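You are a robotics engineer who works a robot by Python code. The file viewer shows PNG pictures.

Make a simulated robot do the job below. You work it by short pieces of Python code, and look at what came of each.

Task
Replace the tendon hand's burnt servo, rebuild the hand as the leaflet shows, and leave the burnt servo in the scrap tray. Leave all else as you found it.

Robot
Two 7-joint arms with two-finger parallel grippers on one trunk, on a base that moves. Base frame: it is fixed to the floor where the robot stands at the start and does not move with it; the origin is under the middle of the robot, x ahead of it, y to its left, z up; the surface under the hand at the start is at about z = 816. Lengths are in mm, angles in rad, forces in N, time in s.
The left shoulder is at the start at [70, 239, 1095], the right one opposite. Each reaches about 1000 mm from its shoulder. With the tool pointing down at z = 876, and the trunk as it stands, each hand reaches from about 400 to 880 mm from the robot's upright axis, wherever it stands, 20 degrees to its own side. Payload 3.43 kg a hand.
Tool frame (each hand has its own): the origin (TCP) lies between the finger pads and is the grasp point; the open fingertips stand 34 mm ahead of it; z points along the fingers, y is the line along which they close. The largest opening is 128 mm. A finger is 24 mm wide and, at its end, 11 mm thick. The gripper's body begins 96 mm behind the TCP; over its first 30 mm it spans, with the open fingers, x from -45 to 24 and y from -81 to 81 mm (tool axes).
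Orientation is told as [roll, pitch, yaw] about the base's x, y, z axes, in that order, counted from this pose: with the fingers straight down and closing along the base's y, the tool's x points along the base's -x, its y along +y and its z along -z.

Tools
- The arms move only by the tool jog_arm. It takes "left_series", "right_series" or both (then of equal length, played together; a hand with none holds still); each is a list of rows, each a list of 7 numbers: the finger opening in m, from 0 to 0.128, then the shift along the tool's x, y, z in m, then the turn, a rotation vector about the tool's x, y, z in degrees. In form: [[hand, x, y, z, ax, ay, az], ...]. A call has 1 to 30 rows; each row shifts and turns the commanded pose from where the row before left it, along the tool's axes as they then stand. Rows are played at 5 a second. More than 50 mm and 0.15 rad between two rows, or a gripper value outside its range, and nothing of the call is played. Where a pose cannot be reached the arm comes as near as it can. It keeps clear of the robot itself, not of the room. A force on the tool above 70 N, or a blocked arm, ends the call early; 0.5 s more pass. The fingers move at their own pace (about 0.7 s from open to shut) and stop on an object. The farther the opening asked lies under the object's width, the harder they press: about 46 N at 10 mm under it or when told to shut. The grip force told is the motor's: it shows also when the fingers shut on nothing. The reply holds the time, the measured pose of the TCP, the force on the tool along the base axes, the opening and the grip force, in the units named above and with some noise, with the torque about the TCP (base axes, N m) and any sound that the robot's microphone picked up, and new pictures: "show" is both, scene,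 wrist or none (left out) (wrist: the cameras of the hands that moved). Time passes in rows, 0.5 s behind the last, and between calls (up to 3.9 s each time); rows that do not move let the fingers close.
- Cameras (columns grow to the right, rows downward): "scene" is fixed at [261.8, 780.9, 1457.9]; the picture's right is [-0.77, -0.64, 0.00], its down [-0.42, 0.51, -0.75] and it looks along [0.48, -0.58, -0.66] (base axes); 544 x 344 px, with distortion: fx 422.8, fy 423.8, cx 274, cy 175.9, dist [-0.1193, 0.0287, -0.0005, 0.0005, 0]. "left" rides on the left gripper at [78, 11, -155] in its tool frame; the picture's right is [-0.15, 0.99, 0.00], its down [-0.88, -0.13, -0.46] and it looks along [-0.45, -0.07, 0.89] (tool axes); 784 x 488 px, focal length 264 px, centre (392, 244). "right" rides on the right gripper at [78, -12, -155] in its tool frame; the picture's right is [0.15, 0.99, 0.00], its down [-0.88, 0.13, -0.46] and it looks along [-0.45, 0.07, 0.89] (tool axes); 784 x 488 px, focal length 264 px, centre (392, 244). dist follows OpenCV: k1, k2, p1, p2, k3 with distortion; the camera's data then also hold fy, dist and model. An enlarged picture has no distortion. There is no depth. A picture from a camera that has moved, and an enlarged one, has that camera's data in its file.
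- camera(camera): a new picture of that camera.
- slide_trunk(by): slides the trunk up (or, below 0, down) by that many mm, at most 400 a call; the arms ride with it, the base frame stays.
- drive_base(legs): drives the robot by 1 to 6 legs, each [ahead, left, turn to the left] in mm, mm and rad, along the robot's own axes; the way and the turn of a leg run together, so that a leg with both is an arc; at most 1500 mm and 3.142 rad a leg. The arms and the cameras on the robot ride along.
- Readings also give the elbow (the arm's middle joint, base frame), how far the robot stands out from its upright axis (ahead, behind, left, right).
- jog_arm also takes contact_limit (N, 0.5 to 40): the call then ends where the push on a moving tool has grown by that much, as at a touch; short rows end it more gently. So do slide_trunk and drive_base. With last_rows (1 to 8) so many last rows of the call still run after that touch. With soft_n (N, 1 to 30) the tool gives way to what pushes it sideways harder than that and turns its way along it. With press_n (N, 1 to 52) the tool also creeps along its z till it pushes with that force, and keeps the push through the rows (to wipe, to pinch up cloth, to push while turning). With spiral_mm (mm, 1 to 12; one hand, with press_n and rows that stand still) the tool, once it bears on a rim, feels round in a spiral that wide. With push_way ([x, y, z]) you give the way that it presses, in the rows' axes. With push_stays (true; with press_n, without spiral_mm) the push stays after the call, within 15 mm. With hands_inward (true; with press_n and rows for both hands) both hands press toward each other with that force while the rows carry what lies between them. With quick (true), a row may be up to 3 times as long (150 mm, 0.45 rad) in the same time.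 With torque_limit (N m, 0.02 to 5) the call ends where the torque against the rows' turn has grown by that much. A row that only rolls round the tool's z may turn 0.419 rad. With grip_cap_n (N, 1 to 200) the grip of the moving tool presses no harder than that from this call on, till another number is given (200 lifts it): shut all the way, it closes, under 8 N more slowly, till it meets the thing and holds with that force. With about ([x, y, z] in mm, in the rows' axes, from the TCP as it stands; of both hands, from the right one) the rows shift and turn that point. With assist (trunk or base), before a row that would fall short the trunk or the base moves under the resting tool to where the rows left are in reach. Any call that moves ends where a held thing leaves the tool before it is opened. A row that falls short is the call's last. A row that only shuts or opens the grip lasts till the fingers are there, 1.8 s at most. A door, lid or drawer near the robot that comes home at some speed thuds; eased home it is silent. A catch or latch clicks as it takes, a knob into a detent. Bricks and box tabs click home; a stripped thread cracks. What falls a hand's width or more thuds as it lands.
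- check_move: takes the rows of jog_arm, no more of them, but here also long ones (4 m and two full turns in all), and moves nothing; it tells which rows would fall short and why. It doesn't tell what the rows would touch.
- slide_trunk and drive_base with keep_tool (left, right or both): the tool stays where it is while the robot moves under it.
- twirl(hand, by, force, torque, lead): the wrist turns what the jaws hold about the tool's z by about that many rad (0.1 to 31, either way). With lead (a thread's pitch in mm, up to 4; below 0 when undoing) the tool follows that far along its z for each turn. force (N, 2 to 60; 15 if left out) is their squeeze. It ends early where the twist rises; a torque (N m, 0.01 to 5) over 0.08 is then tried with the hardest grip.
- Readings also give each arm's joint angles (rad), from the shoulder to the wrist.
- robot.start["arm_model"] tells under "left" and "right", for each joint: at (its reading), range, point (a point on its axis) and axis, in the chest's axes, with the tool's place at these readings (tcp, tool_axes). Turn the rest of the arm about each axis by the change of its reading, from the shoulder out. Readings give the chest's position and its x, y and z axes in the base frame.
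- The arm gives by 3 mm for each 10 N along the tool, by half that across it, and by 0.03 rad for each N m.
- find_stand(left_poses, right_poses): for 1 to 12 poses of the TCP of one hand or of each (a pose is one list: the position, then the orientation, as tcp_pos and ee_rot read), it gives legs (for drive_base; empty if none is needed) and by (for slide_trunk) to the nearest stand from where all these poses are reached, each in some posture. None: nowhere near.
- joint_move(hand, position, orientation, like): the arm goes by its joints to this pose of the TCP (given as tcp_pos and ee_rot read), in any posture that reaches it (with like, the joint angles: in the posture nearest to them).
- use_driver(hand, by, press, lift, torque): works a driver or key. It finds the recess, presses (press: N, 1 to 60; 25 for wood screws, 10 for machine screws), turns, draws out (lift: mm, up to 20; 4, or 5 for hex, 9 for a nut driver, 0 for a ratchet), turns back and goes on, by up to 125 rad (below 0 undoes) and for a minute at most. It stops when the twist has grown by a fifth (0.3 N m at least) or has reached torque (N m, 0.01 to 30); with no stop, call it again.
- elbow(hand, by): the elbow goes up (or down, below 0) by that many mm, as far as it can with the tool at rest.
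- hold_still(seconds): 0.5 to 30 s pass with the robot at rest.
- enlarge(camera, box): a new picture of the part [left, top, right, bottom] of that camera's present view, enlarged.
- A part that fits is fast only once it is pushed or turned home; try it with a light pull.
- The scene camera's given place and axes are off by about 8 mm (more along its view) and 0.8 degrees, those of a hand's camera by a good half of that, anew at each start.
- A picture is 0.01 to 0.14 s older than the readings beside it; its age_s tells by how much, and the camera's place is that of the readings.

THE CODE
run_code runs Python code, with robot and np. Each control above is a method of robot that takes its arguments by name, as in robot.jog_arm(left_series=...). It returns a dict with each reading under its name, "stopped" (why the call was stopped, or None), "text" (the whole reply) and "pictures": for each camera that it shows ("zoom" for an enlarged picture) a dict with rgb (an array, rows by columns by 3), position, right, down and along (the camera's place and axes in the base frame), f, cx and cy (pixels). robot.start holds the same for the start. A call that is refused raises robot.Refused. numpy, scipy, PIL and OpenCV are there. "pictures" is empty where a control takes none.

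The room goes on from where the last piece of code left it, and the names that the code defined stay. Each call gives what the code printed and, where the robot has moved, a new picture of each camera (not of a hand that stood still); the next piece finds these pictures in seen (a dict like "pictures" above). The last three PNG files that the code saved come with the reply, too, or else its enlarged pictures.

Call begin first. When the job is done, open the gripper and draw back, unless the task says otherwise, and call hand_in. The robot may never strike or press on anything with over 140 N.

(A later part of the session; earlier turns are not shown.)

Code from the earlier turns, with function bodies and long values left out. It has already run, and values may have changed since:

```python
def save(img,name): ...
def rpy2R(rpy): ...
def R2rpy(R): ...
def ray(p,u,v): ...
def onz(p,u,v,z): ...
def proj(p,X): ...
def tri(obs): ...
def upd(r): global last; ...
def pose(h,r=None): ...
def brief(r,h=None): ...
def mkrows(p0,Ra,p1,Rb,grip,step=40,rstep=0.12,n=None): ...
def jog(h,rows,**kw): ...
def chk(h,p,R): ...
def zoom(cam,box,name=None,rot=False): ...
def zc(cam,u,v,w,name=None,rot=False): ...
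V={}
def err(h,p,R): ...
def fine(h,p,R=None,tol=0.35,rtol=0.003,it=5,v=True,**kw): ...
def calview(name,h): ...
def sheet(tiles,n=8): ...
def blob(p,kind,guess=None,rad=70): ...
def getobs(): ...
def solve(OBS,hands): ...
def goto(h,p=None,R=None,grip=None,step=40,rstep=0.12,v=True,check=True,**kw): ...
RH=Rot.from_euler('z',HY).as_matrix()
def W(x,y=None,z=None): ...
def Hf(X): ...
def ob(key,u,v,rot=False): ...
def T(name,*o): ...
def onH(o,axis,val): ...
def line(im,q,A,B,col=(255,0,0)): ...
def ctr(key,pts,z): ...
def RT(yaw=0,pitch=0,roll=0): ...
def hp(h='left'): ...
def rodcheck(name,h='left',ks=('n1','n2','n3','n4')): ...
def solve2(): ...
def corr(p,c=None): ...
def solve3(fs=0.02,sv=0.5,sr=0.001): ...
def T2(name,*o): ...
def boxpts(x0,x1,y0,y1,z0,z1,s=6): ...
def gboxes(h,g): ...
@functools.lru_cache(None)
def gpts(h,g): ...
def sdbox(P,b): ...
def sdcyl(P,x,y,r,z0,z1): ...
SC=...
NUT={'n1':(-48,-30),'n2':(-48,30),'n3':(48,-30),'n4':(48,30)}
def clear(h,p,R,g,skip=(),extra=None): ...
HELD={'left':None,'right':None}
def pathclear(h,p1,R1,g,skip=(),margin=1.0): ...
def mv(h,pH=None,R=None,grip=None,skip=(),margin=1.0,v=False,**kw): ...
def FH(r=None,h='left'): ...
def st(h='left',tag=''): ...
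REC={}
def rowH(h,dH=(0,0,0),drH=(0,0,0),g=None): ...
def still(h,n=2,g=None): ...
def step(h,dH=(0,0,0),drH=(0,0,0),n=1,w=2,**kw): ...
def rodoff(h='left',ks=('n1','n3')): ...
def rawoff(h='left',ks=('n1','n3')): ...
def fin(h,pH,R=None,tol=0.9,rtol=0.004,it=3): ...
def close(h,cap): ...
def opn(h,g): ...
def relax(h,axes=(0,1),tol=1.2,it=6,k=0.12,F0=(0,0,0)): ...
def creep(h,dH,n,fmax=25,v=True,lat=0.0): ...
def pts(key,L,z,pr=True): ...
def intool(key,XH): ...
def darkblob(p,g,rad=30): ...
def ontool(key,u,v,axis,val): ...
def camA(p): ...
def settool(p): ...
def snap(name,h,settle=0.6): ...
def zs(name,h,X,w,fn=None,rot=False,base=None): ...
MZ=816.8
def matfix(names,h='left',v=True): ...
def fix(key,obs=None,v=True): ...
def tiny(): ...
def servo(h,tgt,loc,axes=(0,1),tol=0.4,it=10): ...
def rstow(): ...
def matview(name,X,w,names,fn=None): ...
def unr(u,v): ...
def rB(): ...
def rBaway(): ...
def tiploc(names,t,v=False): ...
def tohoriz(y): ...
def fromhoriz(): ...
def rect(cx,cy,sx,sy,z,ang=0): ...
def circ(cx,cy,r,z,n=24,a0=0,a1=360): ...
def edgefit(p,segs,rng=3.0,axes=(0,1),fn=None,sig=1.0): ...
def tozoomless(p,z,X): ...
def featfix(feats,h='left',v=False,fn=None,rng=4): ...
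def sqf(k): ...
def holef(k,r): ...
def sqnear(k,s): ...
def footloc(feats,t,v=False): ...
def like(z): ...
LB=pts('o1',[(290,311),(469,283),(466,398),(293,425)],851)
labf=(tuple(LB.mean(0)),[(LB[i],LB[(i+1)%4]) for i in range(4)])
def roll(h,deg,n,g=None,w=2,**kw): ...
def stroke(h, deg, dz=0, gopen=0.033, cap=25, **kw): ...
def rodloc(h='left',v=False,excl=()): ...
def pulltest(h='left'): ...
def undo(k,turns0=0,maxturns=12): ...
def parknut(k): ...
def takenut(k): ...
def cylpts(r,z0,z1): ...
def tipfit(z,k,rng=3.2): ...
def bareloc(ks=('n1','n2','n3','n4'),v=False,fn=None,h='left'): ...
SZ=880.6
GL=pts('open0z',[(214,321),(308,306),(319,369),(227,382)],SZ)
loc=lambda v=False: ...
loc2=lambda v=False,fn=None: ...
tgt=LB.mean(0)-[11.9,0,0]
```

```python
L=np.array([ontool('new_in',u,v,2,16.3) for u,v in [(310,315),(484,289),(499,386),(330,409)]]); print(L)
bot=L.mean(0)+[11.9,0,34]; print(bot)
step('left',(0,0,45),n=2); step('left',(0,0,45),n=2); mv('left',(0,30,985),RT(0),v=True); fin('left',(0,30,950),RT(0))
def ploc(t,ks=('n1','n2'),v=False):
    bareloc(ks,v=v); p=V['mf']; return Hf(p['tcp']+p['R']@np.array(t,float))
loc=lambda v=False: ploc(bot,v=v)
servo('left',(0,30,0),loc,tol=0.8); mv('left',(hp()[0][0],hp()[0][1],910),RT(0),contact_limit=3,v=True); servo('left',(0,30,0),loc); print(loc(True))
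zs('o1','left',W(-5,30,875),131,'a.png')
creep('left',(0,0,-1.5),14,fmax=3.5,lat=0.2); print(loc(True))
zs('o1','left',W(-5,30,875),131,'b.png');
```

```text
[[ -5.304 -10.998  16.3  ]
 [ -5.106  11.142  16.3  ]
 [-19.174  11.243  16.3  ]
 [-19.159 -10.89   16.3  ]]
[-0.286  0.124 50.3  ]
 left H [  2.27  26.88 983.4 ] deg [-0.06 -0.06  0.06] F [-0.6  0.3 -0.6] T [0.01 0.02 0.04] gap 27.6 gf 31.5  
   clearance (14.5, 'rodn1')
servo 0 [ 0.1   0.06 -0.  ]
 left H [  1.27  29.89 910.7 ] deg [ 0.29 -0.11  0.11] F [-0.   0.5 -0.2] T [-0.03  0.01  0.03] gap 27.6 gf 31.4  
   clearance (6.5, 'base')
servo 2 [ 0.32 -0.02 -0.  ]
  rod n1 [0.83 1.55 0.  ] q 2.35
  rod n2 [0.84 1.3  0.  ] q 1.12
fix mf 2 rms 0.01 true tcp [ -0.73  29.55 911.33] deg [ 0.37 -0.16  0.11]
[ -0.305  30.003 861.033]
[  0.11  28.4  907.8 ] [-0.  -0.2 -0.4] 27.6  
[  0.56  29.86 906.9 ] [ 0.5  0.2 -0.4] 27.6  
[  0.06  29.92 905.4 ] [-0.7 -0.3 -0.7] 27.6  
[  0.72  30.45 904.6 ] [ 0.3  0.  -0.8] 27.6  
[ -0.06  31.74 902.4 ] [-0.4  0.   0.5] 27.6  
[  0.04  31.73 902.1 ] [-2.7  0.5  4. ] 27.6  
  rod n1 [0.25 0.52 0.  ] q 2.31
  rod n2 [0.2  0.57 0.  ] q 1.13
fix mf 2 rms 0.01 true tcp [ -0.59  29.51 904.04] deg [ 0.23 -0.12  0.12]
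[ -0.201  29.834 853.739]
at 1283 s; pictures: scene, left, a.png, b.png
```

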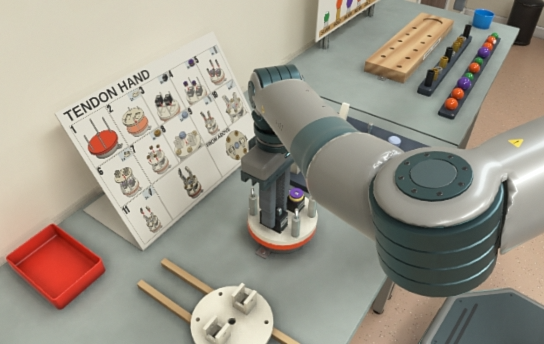

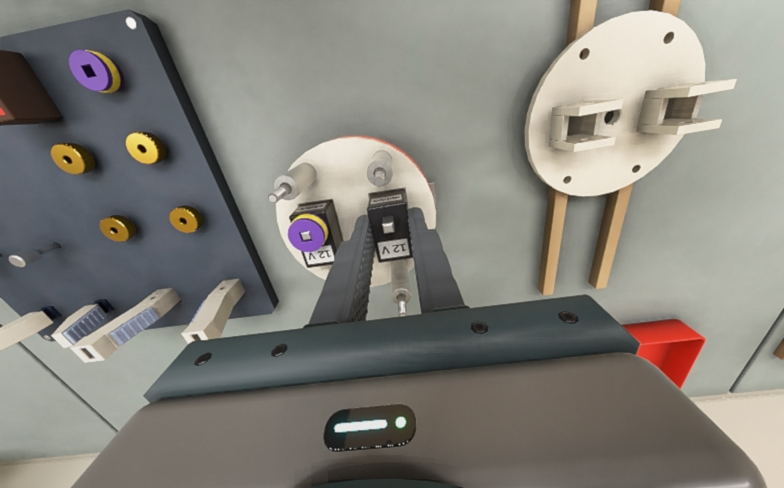

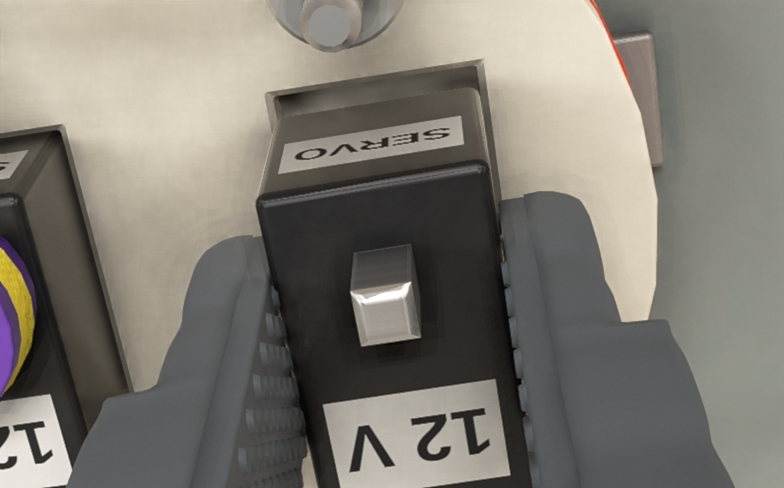

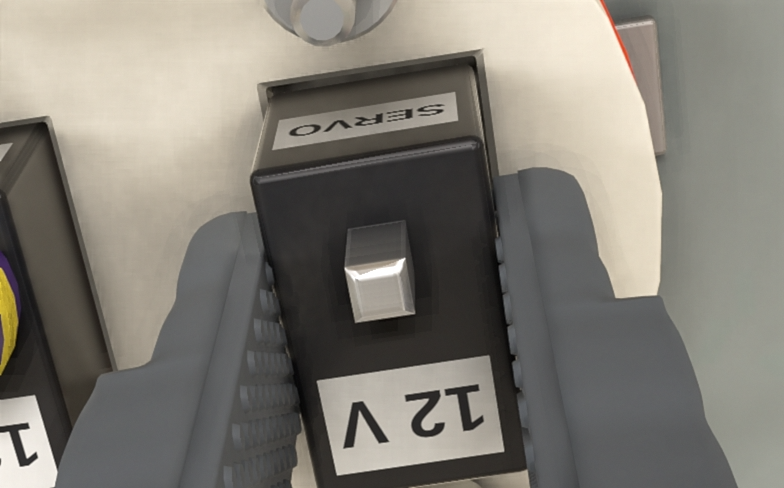

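```python
def comply(h,u,fz=5,n=20,adv=1.2,k=0.3,F0=(0,0,0),v=True,stop=None):
    u=np.array(u,float); u/=np.linalg.norm(u); calm=0
    for i in range(n):
        f=FH(h=h)-F0; fa=-(f@u); fl=f+fa*u
        d=u*np.clip((fz-fa)*0.3,-1,adv)+(np.clip(k*fl,-0.8,0.8) if np.linalg.norm(fl)>0.7 else 0)
        r=step(h,d,w=2); f=FH(h=h)-F0; snd=[l for l in r['text'].split('\n') if 'heard' in l]
        if v: print(hp(h)[0],f.round(1),snd or '',r['stopped'] or '')
        if r['stopped']: break
        fa=-(f@u); calm=calm+1 if (fa>0.7*fz and np.linalg.norm(f+fa*u)<max(1.2,0.15*fz)) else 0
        if calm>=2 or (stop and stop()): break
comply('left',(0,0,-1),fz=5,F0=(0,0,-0.5)); print(loc(True))
zs('o1','left',W(-5,30,875),131,'b.png');
```

```text
[  0.06  29.92 900.6 ] [ 0.3 -0.4 -0.6]  
[ -0.07  29.63 899.1 ] [ 0.1 -0.2  0.2]  
[ -0.08  29.53 899.  ] [ 0.1  0.2 -0.3]  
[  0.39  30.18 897.5 ] [ 0.3 -0.9  0.3]  
[ -0.89  31.42 896.7 ] [-0.2 -0.3  2.4]  
[ -0.79  31.41 896.7 ] [-1.   0.1  4.1]  
[ -0.78  31.51 896.6 ] [-0.2 -0.2  4.6]  
  rod n1 [ 0.04 -0.23  0.  ] q 2.28
  rod n2 [ 0.13 -0.67  0.  ] q 1.03
fix mf 2 rms 0.02 true tcp [ -1.2  30.7 897.9] deg [ 0.19 -0.17  0.21]
[ -0.769  30.998 847.602]
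at 1289 s; pictures: scene, left, b.png
```

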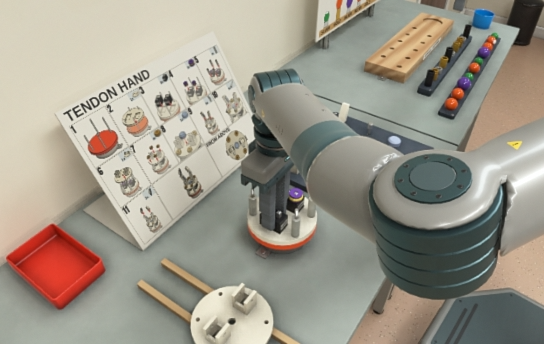

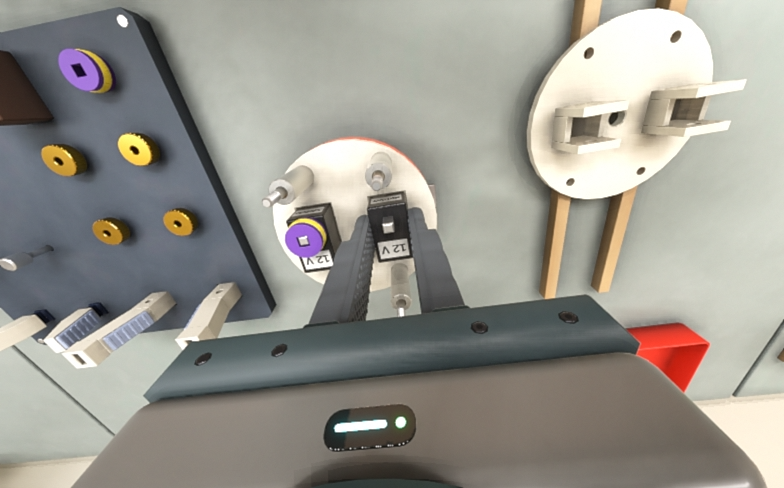

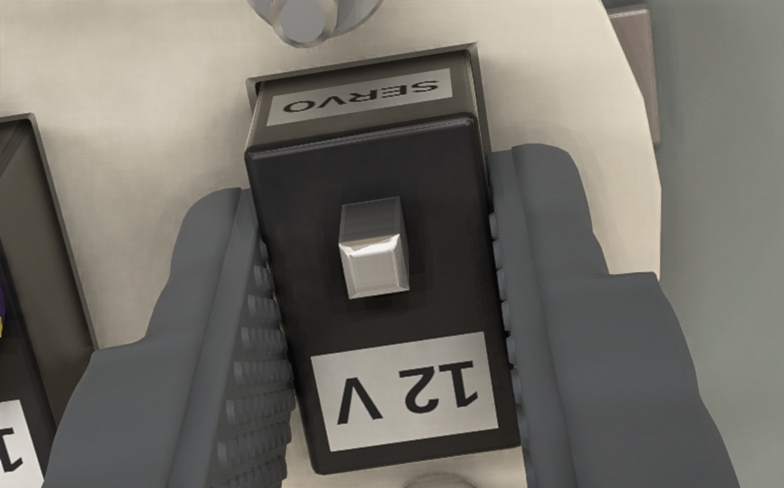

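```python
comply('left',(0,0,-1),fz=12,F0=(0,0,-0.5),n=6); relax('left',(0,1,2),tol=1.5,k=0.25)
opn('left',0.040); HELD['left']=None; step('left',(0,0,50),n=2); SC['servoL']=('b',(-23,23,16,44,853,880.6)); SC['shaftL']=('c',(-11,30,5,880,894))
def labpos(cy):
    out=[]
    for nm in ('va','vb'):
        z=V[nm+str(cy)]; d,q=edgefit(z,rect(11.9,cy,14.1,22.2,SZ),3); out.append((corr(z),*proj(corr(z),W(np.array([11.9,cy,SZ])+d))))
    X,e=tri(out); return Hf(X).round(2),np.round(e,2)
for nm,pp in (('va',(70,0,975)),('vb',(-25,0,965))):
    mv('left',(hp()[0][0],hp()[0][1],975),RT(0),grip=0.125) if nm=='va' else None
    mv('left',pp,RT(0)); step('left'); bareloc(v=False); print(V['mf']['rms'],V['mf']['nobs'])
    for cy in (30,-30): like(zs(nm+str(cy),'left',W(0,cy,SZ),131))
print(labpos(30),labpos(-30)); zs('o1','left',W(0,0,875),170,'a.png');
```

```text
[ -0.9   31.32 896.6 ] [0.2 1.1 7. ]  
[ -0.9   31.32 896.6 ] [ 0.  -0.1  8.9]  
[ -0.79  31.41 896.6 ] [-1.   0.  10.2]  
relaxed 4 left H [ -1.07  31.64 896.7 ] deg [ 0.17 -0.17  0.06] F [ 0.8 -1.1  0.5] T [-0.12 -0.03 -0.03] gap 27.6 gf 31.4  
0.06312434737754863 4
0.01744236651443461 4
(array([ 11.4 ,  30.65, 880.52]), array([0.02, 0.02])) (array([ 12.1 , -29.53, 880.37]), array([0.03, 0.03]))
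at 1303 s; pictures: scene, left, a.png
```

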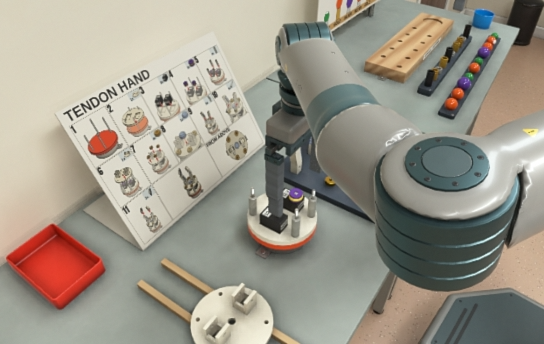

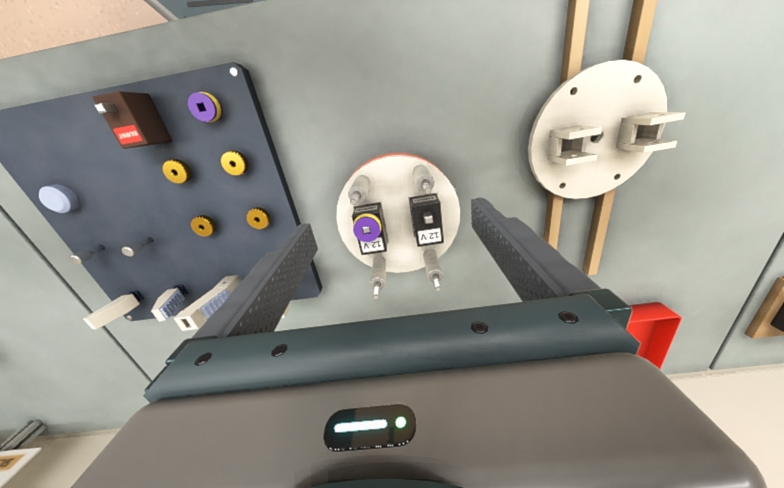

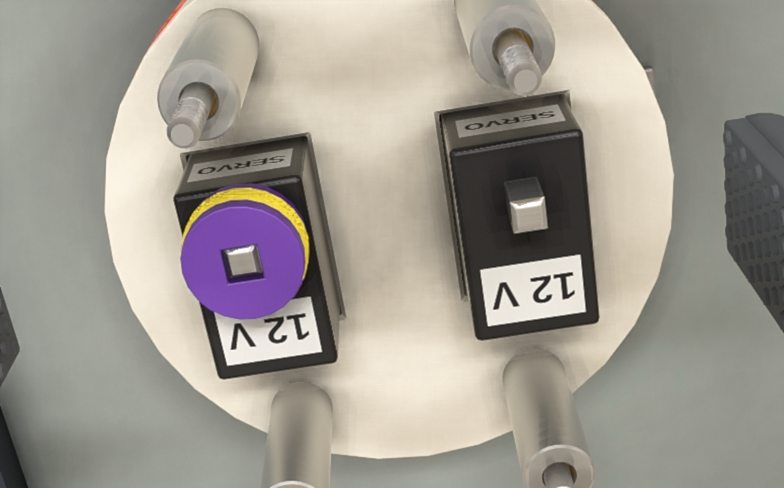

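```python
mv('left',(-100,-120,985),RT(0),grip=0.040); mv('left',(-140,-175,900),RT(0),v=True); fin('left',(-140,-175,880),RT(0))
spf=((-140,-175,830.5),circ(-140,-175,12.3,830.5,16,-100,100)+rect(-140,-175,7.8,7.8,830.5))
loc=lambda v=False,fn=None: featfix([spf],v=v,fn=fn)
servo('left',(-140,-175,0),loc,tol=0.8); step('left',(0,0,-24),contact_limit=3); st()
servo('left',(-140,-175,853.5),loc,axes=(0,1,2),tol=0.8,it=5); loc(True,'a.png')
close('left',25); relax('left',(0,1,2),tol=1.5,k=0.25)
step('left',(0,0,30),n=2,w=3); st(); del SC['spoolp']; HELD['left']=boxpts(-13,13,-13,13,22,37)
z=zs('spool_in','left',pose('left')[0]+[0,0,-24],131,'b.png')
print(np.array([ontool('spool_g',u,v,2,22.8) for u,v in [(361,243),(421,235),(430,292),(369,301)]]))
```

```text
left H [-142.34 -175.17  898.3 ] deg [ 0.11 -0.06 -0.11] F [-1.8  0.6  0.3] T [0.02 0.04 0.  ] gap 41.5 gf 0.0  
   clearance (5.4, 'burntp')
servo 1 [ 0.08 -0.13 -0.  ]
 left H [-138.47 -175.66  860.1 ] deg [ 0.11  0.11 -0.06] F [ 0.3  0.  -0.2] T [0.01 0.01 0.01] gap 39.6 gf 0.0  
servo 2 [0.33 0.55 0.37]
  feat (-140, -175, 830.5) [-0.76 -1.3   0.  ] q 3.57
fix mf 1 rms 0.01 true tcp [-140.33 -175.55  853.13] deg [ 0.05  0.12 -0.09]
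relaxed 0 left H [-141.05 -177.31  852.3 ] deg [-0.17  0.06 -0.11] F [ 0.1 -0.   0. ] T [ 0.01 -0.03  0.02] gap 24.5 gf 22.6  
 left H [-140.65 -177.35  882.9 ] deg [-0.17  0.06 -0.11] F [-0.3  0.1 -0.1] T [0.05 0.01 0.02] gap 24.5 gf 22.7  
[[ 4.41  -3.725 22.8  ]
 [ 4.313  3.904 22.8  ]
 [-3.661  3.857 22.8  ]
 [-3.702 -4.059 22.8  ]]
at 1316 s; pictures: scene, left, a.png, b.png
```

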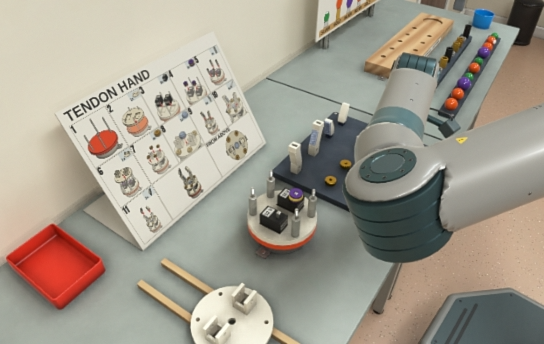

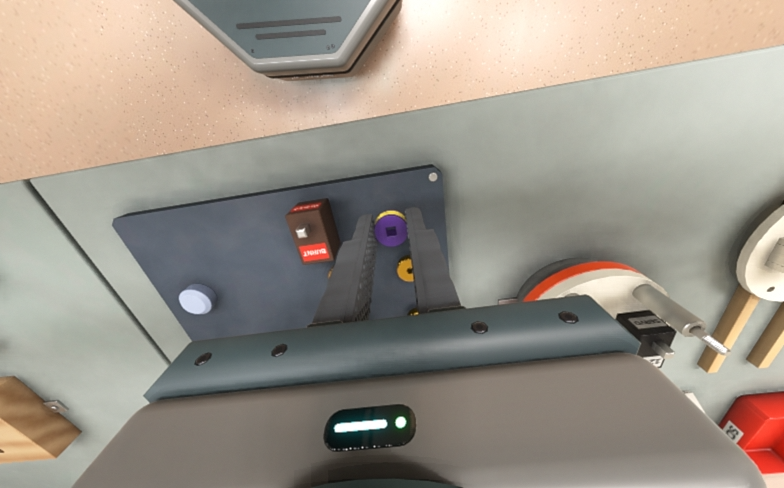

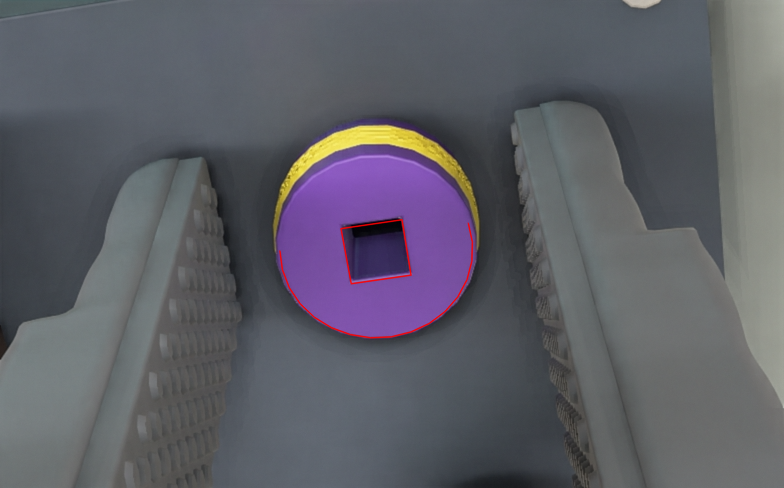

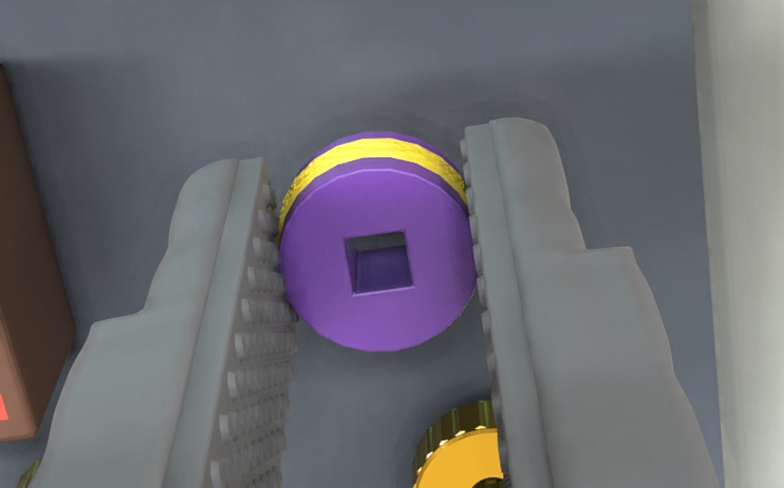

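```python
L=np.array([ontool('spool_in',u,v,2,22.6) for u,v in [(345,238),(405,230),(414,286),(353,296)]]); print(L, 'ang',np.degrees(np.arctan2(*( (L[1]-L[0]+L[2]-L[3])[:2] ))),np.degrees(np.arctan2(*( (L[0]-L[3]+L[1]-L[2])[1::-1] ))))
bot=L.mean(0)+[0,0,13.7]; print(bot)
step('left',(0,0,45),n=2); step('left',(0,0,45),n=2); mv('left',(-11,30,980),RT(0),v=True); fin('left',(-11,30,945),RT(0))
loc=lambda v=False: ploc(bot,v=v)
servo('left',(-11.4,30.6,0),loc,tol=0.8); step('left',(0,0,-10)); servo('left',(-11.4,30.6,0),loc,tol=0.35); print(loc(True))
zs('o1','scene',W(-11,30,895),91,'a.png')
comply('left',(0,0,-1),fz=3,n=22,adv=1.5); print(loc(True))
zs('o1','left',W(-11,30,890),131,'b.png');
```

```text
[[ 3.524 -3.615 22.6  ]
 [ 3.429  4.022 22.6  ]
 [-4.431  3.998 22.6  ]
 [-4.615 -3.947 22.6  ]] ang 0.32731480049457207 1.2748873243006449
[-0.523  0.115 36.3  ]
 left H [-11.24  34.48 975.  ] deg [-0.17  0.    0.23] F [-0.1 -0.5  0.8] T [-0.01  0.02  0.  ] gap 24.5 gf 22.6  
   clearance (20.8, 'rodn1')
servo 1 [-0.54 -0.15 -0.  ]
servo 0 [-0.03  0.31 -0.  ]
  rod n1 [-0.32  0.37  0.  ] q 2.42
  rod n2 [-0.32  0.38  0.  ] q 1.48
fix mf 2 rms 0.00 true tcp [-11.79  30.04 935.92] deg [0.2  0.17 0.15]
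[-11.377  30.283 899.621]
[-11.56  30.29 933.1 ] [-0.4 -0.   0.2]  
[-11.57  30.19 933.1 ] [-0.5  0.1  0.1]  
[-11.56  31.29 932.9 ] [-0.2 -0.   0.1]  
[-11.37  31.17 932.6 ] [-0.2  0.2 -0.4]  
[-10.28  30.06 930.1 ] [-0.2 -0.1  0.3]  
[-10.23  29.55 931.3 ] [ 0.2 -0.  -0.2]  
[-10.36  30.27 929.2 ] [-0.1  0.5  0.6]  
[-10.83  30.52 928.7 ] [-0.4 -0.3  1.8]  
[-10.56  32.2  927.4 ] [-0.8 -0.4  0.2]  
[-10.47  32.09 927.5 ] [-0.3  0.3 -0.3]  
[ -9.48  31.99 926.  ] [-0.5  0.2  0.3]  
[-10.32  29.66 925.8 ] [-0.2 -0.3  0.2]  
[ -9.71  31.71 924.3 ] [-0.2 -0.3  0.1]  
[-10.45  31.28 923.1 ] [-0.9 -0.2  0.4]  
[-10.23  30.56 923.  ] [-0.5 -0.   0.1]  
[ -9.77  30.11 922.4 ] [ 0.1 -0.1 -0.1]  
[ -9.26  29.15 920.7 ] [-0.1 -0.1  0.1]  
[-11.4   30.88 919.5 ] [-0.  -0.2 -0.5]  
[-10.98  31.03 919.6 ] [-0.2 -0.3 -0.2]  
[-11.82  30.72 916.9 ] [ 0.3 -0.5 -0.2]  
[-11.84  30.52 916.6 ] [-0.2  0.7  1.6]  
[-11.74  30.51 916.6 ] [-0.5  0.6  2.5]  
  rod n1 [0.73 0.01 0.  ] q 2.34
  rod n2 [ 0.89 -0.17  0.  ] q 1.24
fix mf 2 rms 0.03 true tcp [-11.93  30.43 918.21] deg [ 0.25 -0.07  0.28]
[-11.366  30.707 881.909]
at 1340 s; pictures: scene, left, a.png, b.png
```

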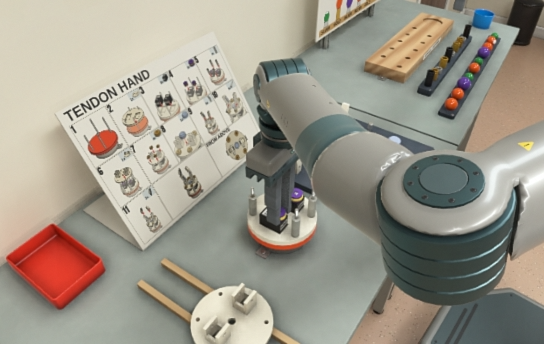

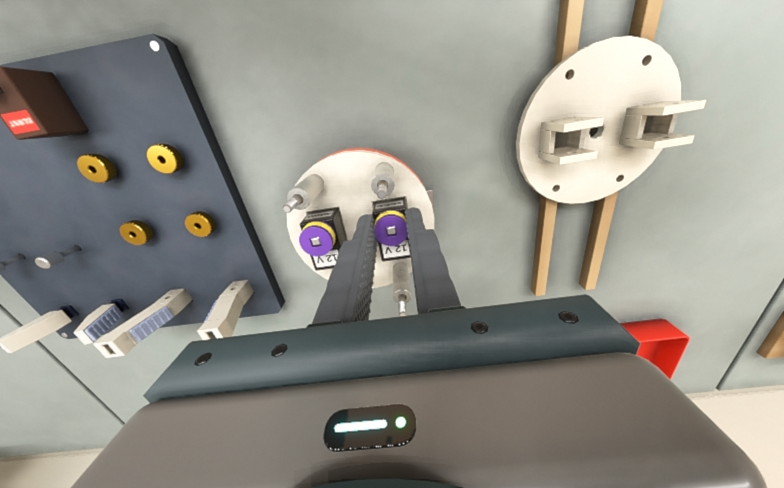

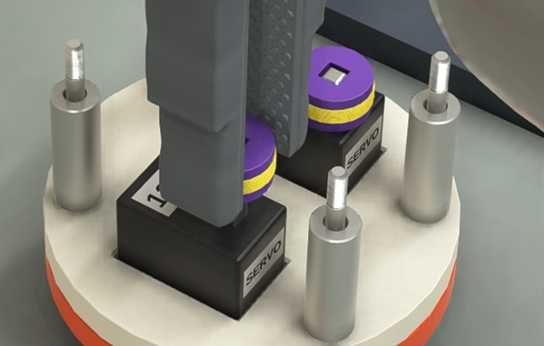

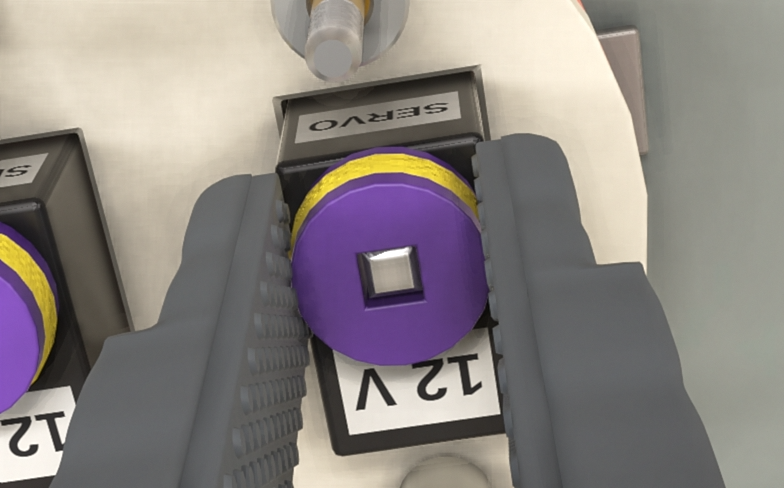

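```python
comply('left',(0,0,-1),fz=10,n=6); relax('left',(0,1,2),tol=1.5,k=0.25)
opn('left',0.040); HELD['left']=None; step('left',(0,0,50),n=2); del SC['shaftL']; SC['spoolL']=('c',(-11,30,13,880,894.5))
for nm,pp in (('va',(70,0,975)),('vb',(-25,0,965))):
    mv('left',(hp()[0][0],hp()[0][1],975),RT(0),grip=0.125) if nm=='va' else None
    mv('left',pp,RT(0)); step('left'); bareloc(v=False); print(V['mf']['rms'],V['mf']['nobs'])
    for cy in (30,-30): like(zs(nm+str(cy),'left',W(0,cy,SZ),131))
def tripos(cy,segs,c):
    out=[]
    for nm in ('va','vb'):
        z=V[nm+str(cy)]; d,q=edgefit(z,segs,2); out.append((corr(z),*proj(corr(z),W(np.array(c)+d))))
    X,e=tri(out); return Hf(X).round(2),np.round(e,2)
for cy in (30,-30): print(tripos(cy,rect(-11.2,cy+0.5,7.9,7.9,894.4)+circ(-11.2,cy+.5,12.3,894.4,12,-70,70),(-11.2,cy+0.5,894.4)),labpos(cy))
zs('o1','left',W(0,0,875),170,'a.png'); zs('o1','scene',W(0,0,880),91,'b.png');
```

```text
[-11.75  30.41 916.6 ] [-0.5  0.8  2.5]  
[-11.67  30.2  916.6 ] [-0.9  1.1  6.3]  
[-11.18  31.05 917.5 ] [0.6 1.  8.2]  
[-11.17  31.15 917.5 ] [ 0.2 -0.   8.7]  
relaxed 4 left H [-11.45  31.38 916.9 ] deg [ 0.23 -0.06  0.23] F [-0.5 -0.4  1.3] T [-0.03  0.   -0.02] gap 24.5 gf 22.2  
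0.06741735328738213 4
0.02559830933593221 4
(array([-10.32,  30.86, 893.04]), array([0.03, 0.03])) (array([ 11.48,  30.65, 880.97]), array([0.02, 0.02]))
(array([ -9.93, -29.57, 893.33]), array([0.05, 0.05])) (array([ 11.97, -29.45, 880.82]), array([0.03, 0.03]))
at 1353 s; pictures: scene, left, a.png, b.png
```

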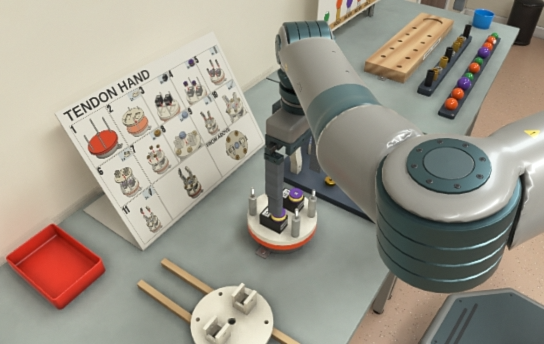

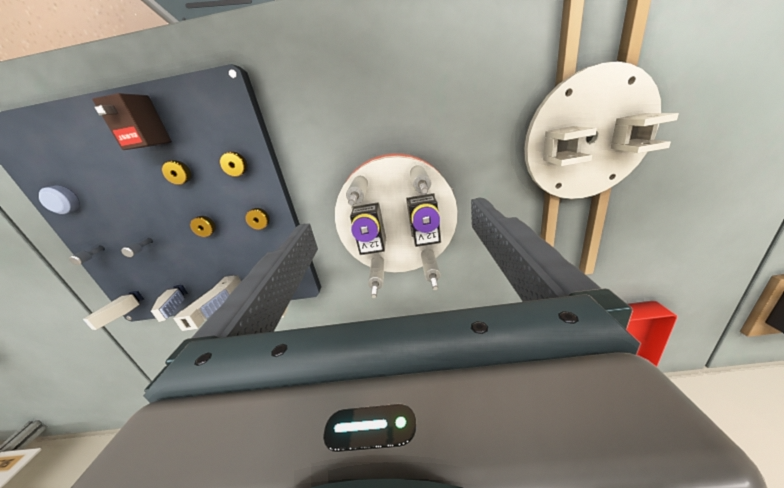

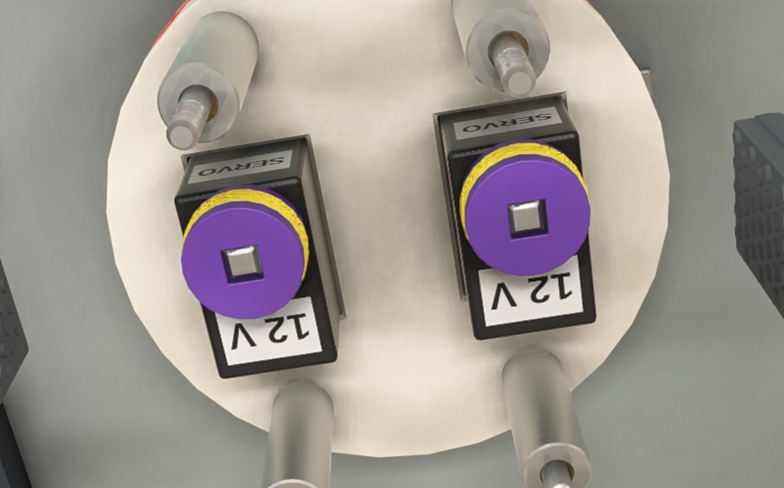

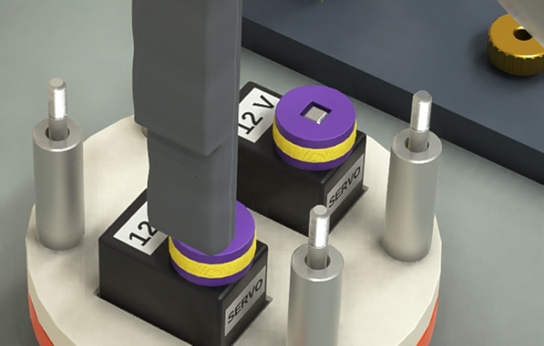

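```python
mv('left',(0,0,975),RT(0)); step('left'); bareloc(v=True)
LM=[]
for c,r_ in (((-167,-138,MZ),4),((*REC['n1_park'][:2],829.9),3.7),((*REC['n3_park'][:2],829.9),3.7),((*REC['n4_park'][:2],829.9),3.7)):
    z=like(zs('tmp2','left',W(c),131)); d,q=edgefit(z,circ(c[0],c[1],r_,c[2]),4,fn='a.png'); c=tuple((np.array(c)+d).round(2)); print(c,q); LM.append((c,circ(c[0],c[1],r_,c[2])))
mv('left',(-49,150,985),RT(0),grip=0.116); mv('left',(-49,223,915),RT(0),v=True); fin('left',(-49,223,905),RT(0))
pcf=((-49,223,822),circ(-49,223,6.3,822)); loc=lambda v=False: featfix([pcf],v=v)
servo('left',(-49,223,0),loc,tol=0.8); step('left',(0,0,-40),n=2,contact_limit=3); st()
servo('left',(-49.3,223,861.5),loc,axes=(0,1,2),tol=0.8,it=6)
close('left',40); relax('left',(0,1,2),tol=1.5,k=0.25)
step('left',(0,0,30),n=2,w=3); st(); del SC['palmp'],SC['clevp']; HELD['left']=cylpts(68,39,47.5)
def inhand(segsT,cT,fn=None,rng=3):
    # edge fit of shapes given in the tool frame; returns centre in the tool frame
    p=snap('tmp3','left',0); z=zs('tmp3','left',p['tcp']+p['R']@np.array(cT,float),131,base=p)
    f=lambda X: Hf(z['tcp']+z['R']@X)
    Rz=z['R'].T@RH; ax=tuple(sorted(np.argsort(np.abs(Rz[2]))[:2]))
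    d,q=edgefit(z,[(f(a),f(b)) for a,b in segsT],rng,axes=ax,fn=fn)
    return (np.array(cT)+Rz@d).round(2),round(q,2)
PH={k:inhand(circ(-x,y,3.6,39.3),(-x,y,39.3),fn='b.png' if k=='n1' else None) for k,(x,y) in NUT.items()}; print(PH, inhand(circ(0,0,6.3,39.3),(0,0,39.3)))
```

```text
rod n1 [0.62 0.42 0.  ] q 2.23
  rod n2 [0.62 0.49 0.  ] q 1.33
  rod n3 [0.95 0.52 0.  ] q 2.47
  rod n4 [0.82 0.68 0.  ] q 2.31
fix mf 4 rms 0.03 true tcp [  2.31   1.12 975.54] deg [-0.32 -0.04  0.18]
(np.float64(-166.17), np.float64(-137.92), np.float64(816.8)) 3.325097790395272
(np.float64(-18.86), np.float64(-167.58), np.float64(829.9)) 5.029498515432004
(np.float64(-84.72), np.float64(-168.88), np.float64(829.9)) 6.11841571568013
(np.float64(-86.35), np.float64(-236.46), np.float64(829.9)) 5.248501803935181
 left H [-50.1  223.26 915.4 ] deg [0.11 0.17 0.  ] F [ 0.1  0.3 -0.3] T [-0.02 -0.01  0.  ] gap 116.2 gf 0.0  
   clearance (23.8, 'clevp')
servo 1 [-0.24  0.67 -0.  ]
 left H [-47.31 221.97 864.2 ] deg [-0.34  0.   -0.  ] F [ 0.3 -0.3 -0.2] T [-0.01 -0.05 -0.01] gap 116.2 gf 0.0  
servo 1 [-0.25 -0.46  0.07]
relaxed 0 left H [-48.01 224.05 860.9 ] deg [-0.23  0.23  0.06] F [-0.  -0.1  0.1] T [-0.02 -0.02 -0.02] gap 100.3 gf 36.3  
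 left H [-49.04 220.84 889.9 ] deg [-0.23  0.23  0.06] F [-0.3  0.3 -1. ] T [-0.01 -0.01 -0.01] gap 100.3 gf 35.9  
{'n1': (array([ 47.01, -30.36,  39.3 ]), 5.64), 'n2': (array([47.46, 29.67, 39.3 ]), 5.42), 'n3': (array([-49.2 , -29.67,  39.3 ]), 4.53), 'n4': (array([-48.81,  30.45,  39.3 ]), 4.76)} (array([-0.69,  0.06, 39.3 ]), 3.88)
at 1368 s; pictures: scene, left, a.png, b.png
```

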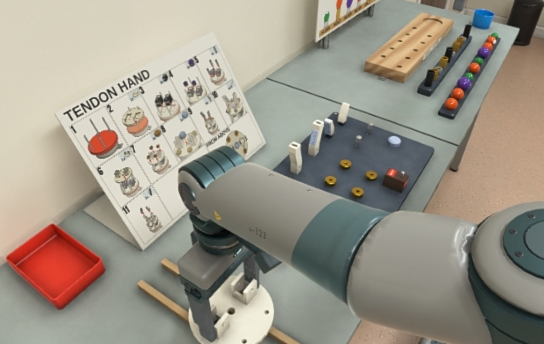

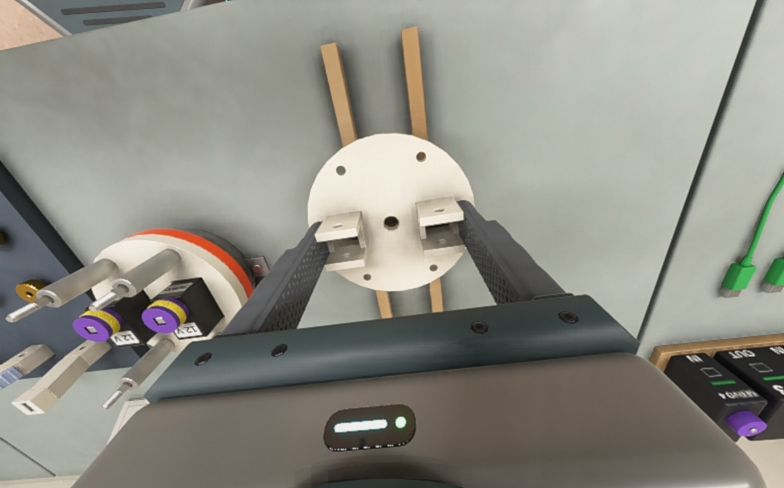

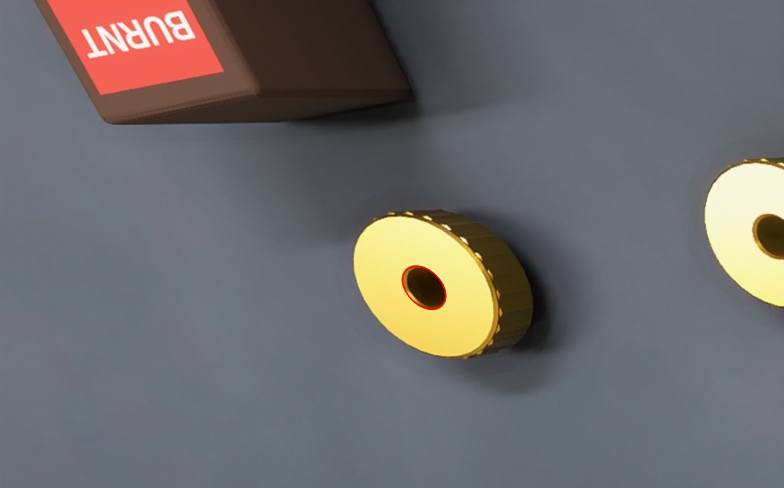

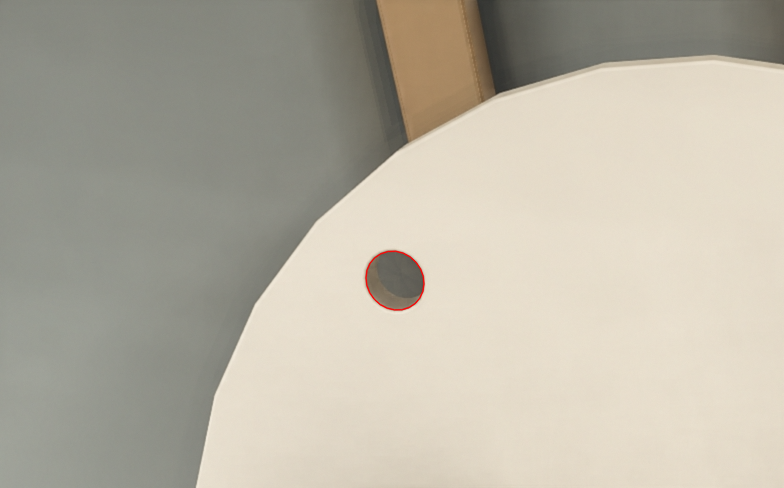

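```python
step('left',(0,0,50),n=2); step('left',(0,0,50),n=2); mv('left',(-1,0,992),RT(-0.43),v=True); fin('left',(-1,0,980),RT(-0.43),rtol=0.002)
pc=np.array([-0.9,0.02,47.3])
def lmloc(t,v=False):
    featfix(LM,v=v); p=V['mf']; return Hf(p['tcp']+p['R']@np.array(t,float))
loc=lambda v=False: lmloc(pc,v)
print(loc(True)); servo('left',(0,0,0),loc,tol=0.8); step('left',(0,0,924.5-loc()[2]),contact_limit=2); servo('left',(0,0,0),loc,tol=0.45); print(loc(True))
p=V['mf']; print([Hf(p['tcp']+p['R']@PH[k][0]).round(1) for k in NUT])
zs('o1','left',W(-48,0,925),131,'a.png'); zs('o1','scene',W(0,0,915),100,'b.png');
```

```text
left H [ -2.97  -0.03 992.1 ] deg [ 0.11 -0.17 -0.4 ] F [ 0.3  0.2 -0.7] T [-0.02  0.02  0.04] gap 100.3 gf 36.5  
   clearance (22.8, 'rodn2')
  feat (np.float64(-166.17), np.float64(-137.92), np.float64(816.8)) [1.31 0.41 0.  ] q 3.27
  feat (np.float64(-18.86), np.float64(-167.58), np.float64(829.9)) [1.37 0.5  0.  ] q 5.12
  feat (np.float64(-84.72), np.float64(-168.88), np.float64(829.9)) [1.34 0.41 0.  ] q 5.84
  feat (np.float64(-86.35), np.float64(-236.46), np.float64(829.9)) [1.34 0.41 0.  ] q 5.41
fix mf 4 rms 0.03 true tcp [ -1.27  -0.38 980.51] deg [ 0.07 -0.14 -0.33]
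[ -0.254  -0.304 933.208]
servo 0 [ 0.2   0.37 -0.  ]
servo 1 [ 0.16  0.15 -0.  ]
  feat (np.float64(-166.17), np.float64(-137.92), np.float64(816.8)) [-0.28  0.71  0.  ] q 3.92
  feat (np.float64(-18.86), np.float64(-167.58), np.float64(829.9)) [0.29 0.44 0.  ] q 4.94
  feat (np.float64(-84.72), np.float64(-168.88), np.float64(829.9)) [0.05 0.44 0.  ] q 5.45
  feat (np.float64(-86.35), np.float64(-236.46), np.float64(829.9)) [-0.04  0.17  0.  ] q 5.11
fix mf 4 rms 0.02 true tcp [ -1.17  -0.29 973.3 ] deg [ 0.08 -0.17 -0.31]
[ -0.136  -0.216 926.001]
[array([-48.2, -30.3, 933.8]), array([-48.4,  29.7, 933.9]), array([ 48. , -30.2, 934.1]), array([ 47.9,  29.9, 934.2])]
at 1375 s; pictures: scene, left, a.png, b.png
```

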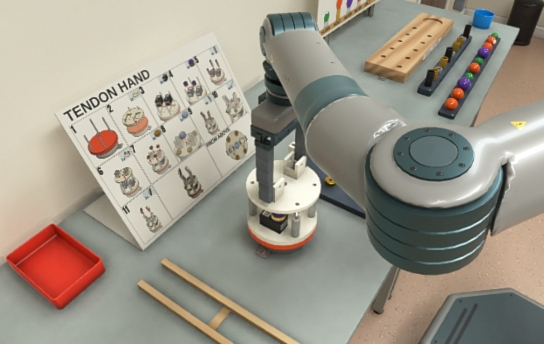

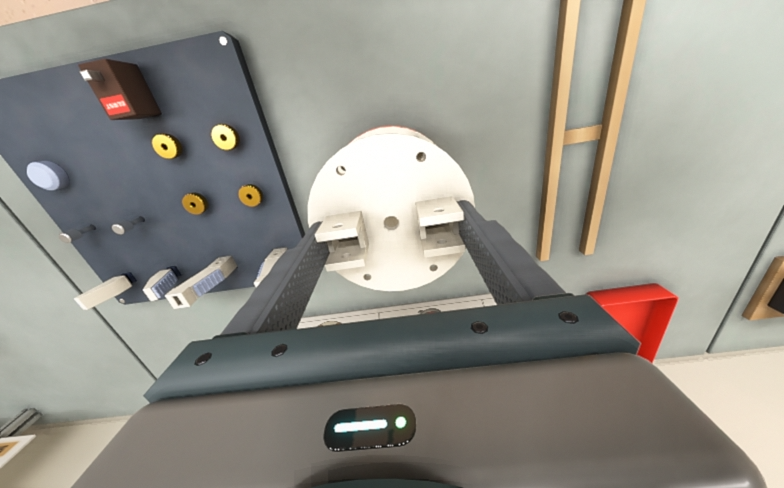

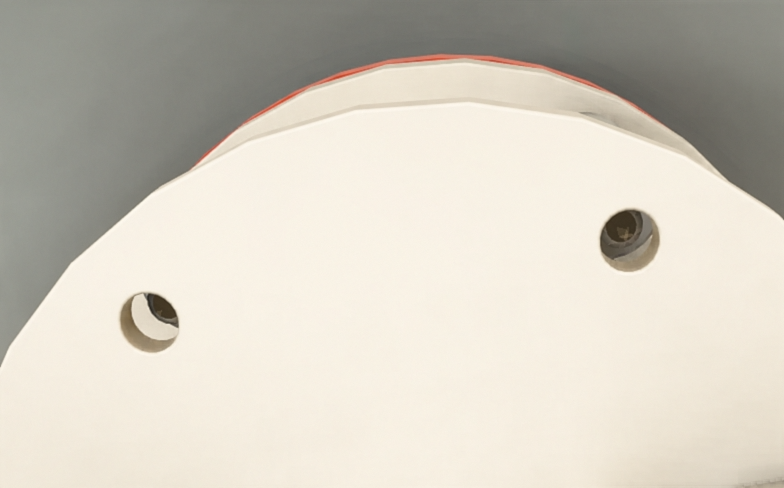

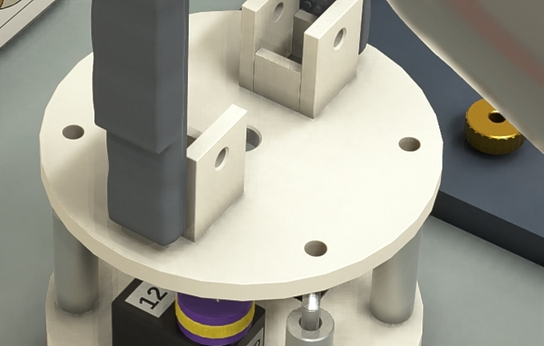

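```python
comply('left',(0,0,-1),fz=6,n=30,adv=1.6,F0=(0,0,-1.2)); print(loc(False),Hf(V['mf']['tcp']))
zs('o1','left',W(-10,0,915),200,'a.png'); zs('o1','scene',W(0,0,900),100,'b.png');
```

```text
[  0.01   0.67 970.5 ] [-0.2  0.   0. ]  
[  0.99   0.37 969.8 ] [-0.1 -0.2 -0.5]  
[ -0.28   0.8  967.2 ] [ 0.1 -0.2 -0.2]  
[ -0.16   0.99 966.4 ] [-0.3  0.  -0.1]  
[ -0.05   1.08 964.7 ] [-0.2  0.  -0.4]  
[  1.32   0.64 963.4 ] [-0.1 -0.2  0.1]  
[ -0.73   0.24 962.  ] [ 0.1 -0.1 -0.3]  
[ -1.82   0.45 960.5 ] [ 0.  -0.3 -0.1]  
[ -1.19  -0.31 958.5 ] [0.1 0.1 0.1]  
[ -0.61   0.43 956.4 ] [ 0.2 -0.1 -0.3]  
[ -0.14   0.18 954.1 ] [0.3 0.3 0.5]  
[ -0.04   0.17 953.9 ] [0.1 0.9 3.1]  
[  0.07   0.26 953.9 ] [-0.6  0.2  5.4]  
[  0.17   0.25 953.8 ] [ 0.1 -0.3  5.4]  
[  0.256  -0.666 907.867] [ -0.518  -0.664 955.169]
at 1385 s; pictures: scene, left, a.png, b.png
```

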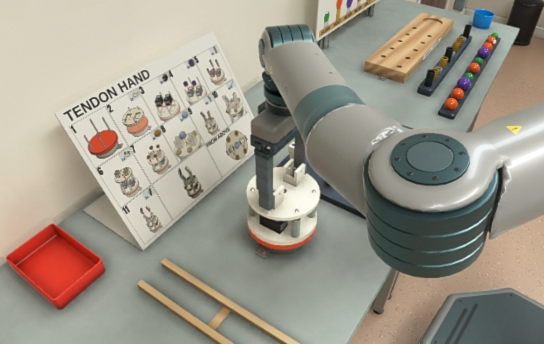

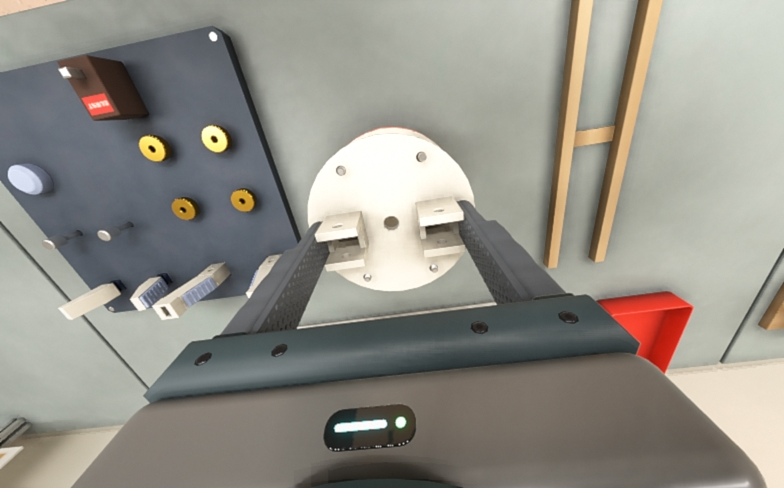

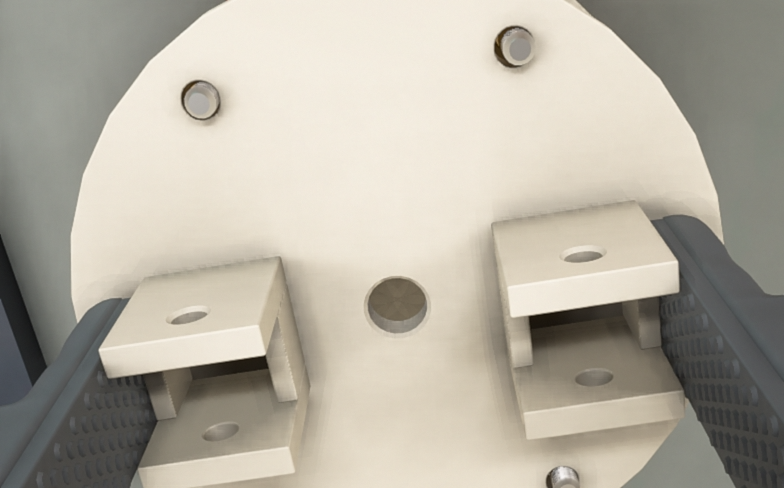

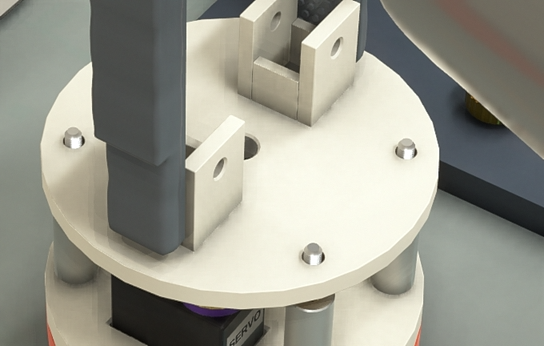

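```python
st(); step('left',(0,0,3),w=3); st()
def holes(v=True):
    bareloc(v=False); p=V['mf']; E=np.array([Hf(p['tcp']+p['R']@PH[k][0])-[*NUT[k],0] for k in NUT])
    yaw=np.mean([(NUT[k][0]*e[1]-NUT[k][1]*e[0])/(48**2+30**2) for k,e in zip(NUT,E)])
    if v: print('rms %.2f'%p['rms'],p['nobs'],E.round(2).tolist(),'yaw deg %.2f'%np.degrees(yaw))
    return E.mean(0),np.degrees(yaw)
holes(); bareloc(v=True,fn='a.png');
print({k:inhand(circ(-x,y,3.6,39.3),PH[k][0]*0+(-x,y,39.3)) for k,(x,y) in NUT.items()})
```

```text
left H [  0.17   0.25 953.8 ] deg [ 0.06  0.29 -0.4 ] F [ 0.1 -0.3  4.2] T [-0.04  0.26  0.02] gap 100.3 gf 36.8  
 left H [  0.72   0.7  956.1 ] deg [-0.06 -0.   -0.46] F [-1.1 -0.2 -0.9] T [ 0.01  0.08 -0.01] gap 100.3 gf 36.0  
rms 0.09 4 [[0.79, -0.44, 915.81], [0.87, -0.41, 915.78], [1.0, -0.6, 915.98], [1.14, -0.47, 915.95]] yaw deg -0.08
  rod n1 [ 0.49 -0.59  0.  ] q 1.57
  rod n2 [ 0.43 -0.49  0.  ] q 2.16
  rod n3 [ 0.01 -0.28  0.  ] q 2.05
  rod n4 [ 0.04 -0.54  0.  ] q 2.08
fix mf 4 rms 0.08 true tcp [ -0.01  -0.47 955.2 ] deg [-0.03 -0.1  -0.52]
{'n1': (array([ 47.43, -30.18,  39.3 ]), 2.99), 'n2': (array([47.37, 29.47, 39.3 ]), 2.61), 'n3': (array([-49.29, -29.96,  39.3 ]), 2.43), 'n4': (array([-48.87,  30.22,  39.3 ]), 2.35)}
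at 1386 s; pictures: scene, a.png
```

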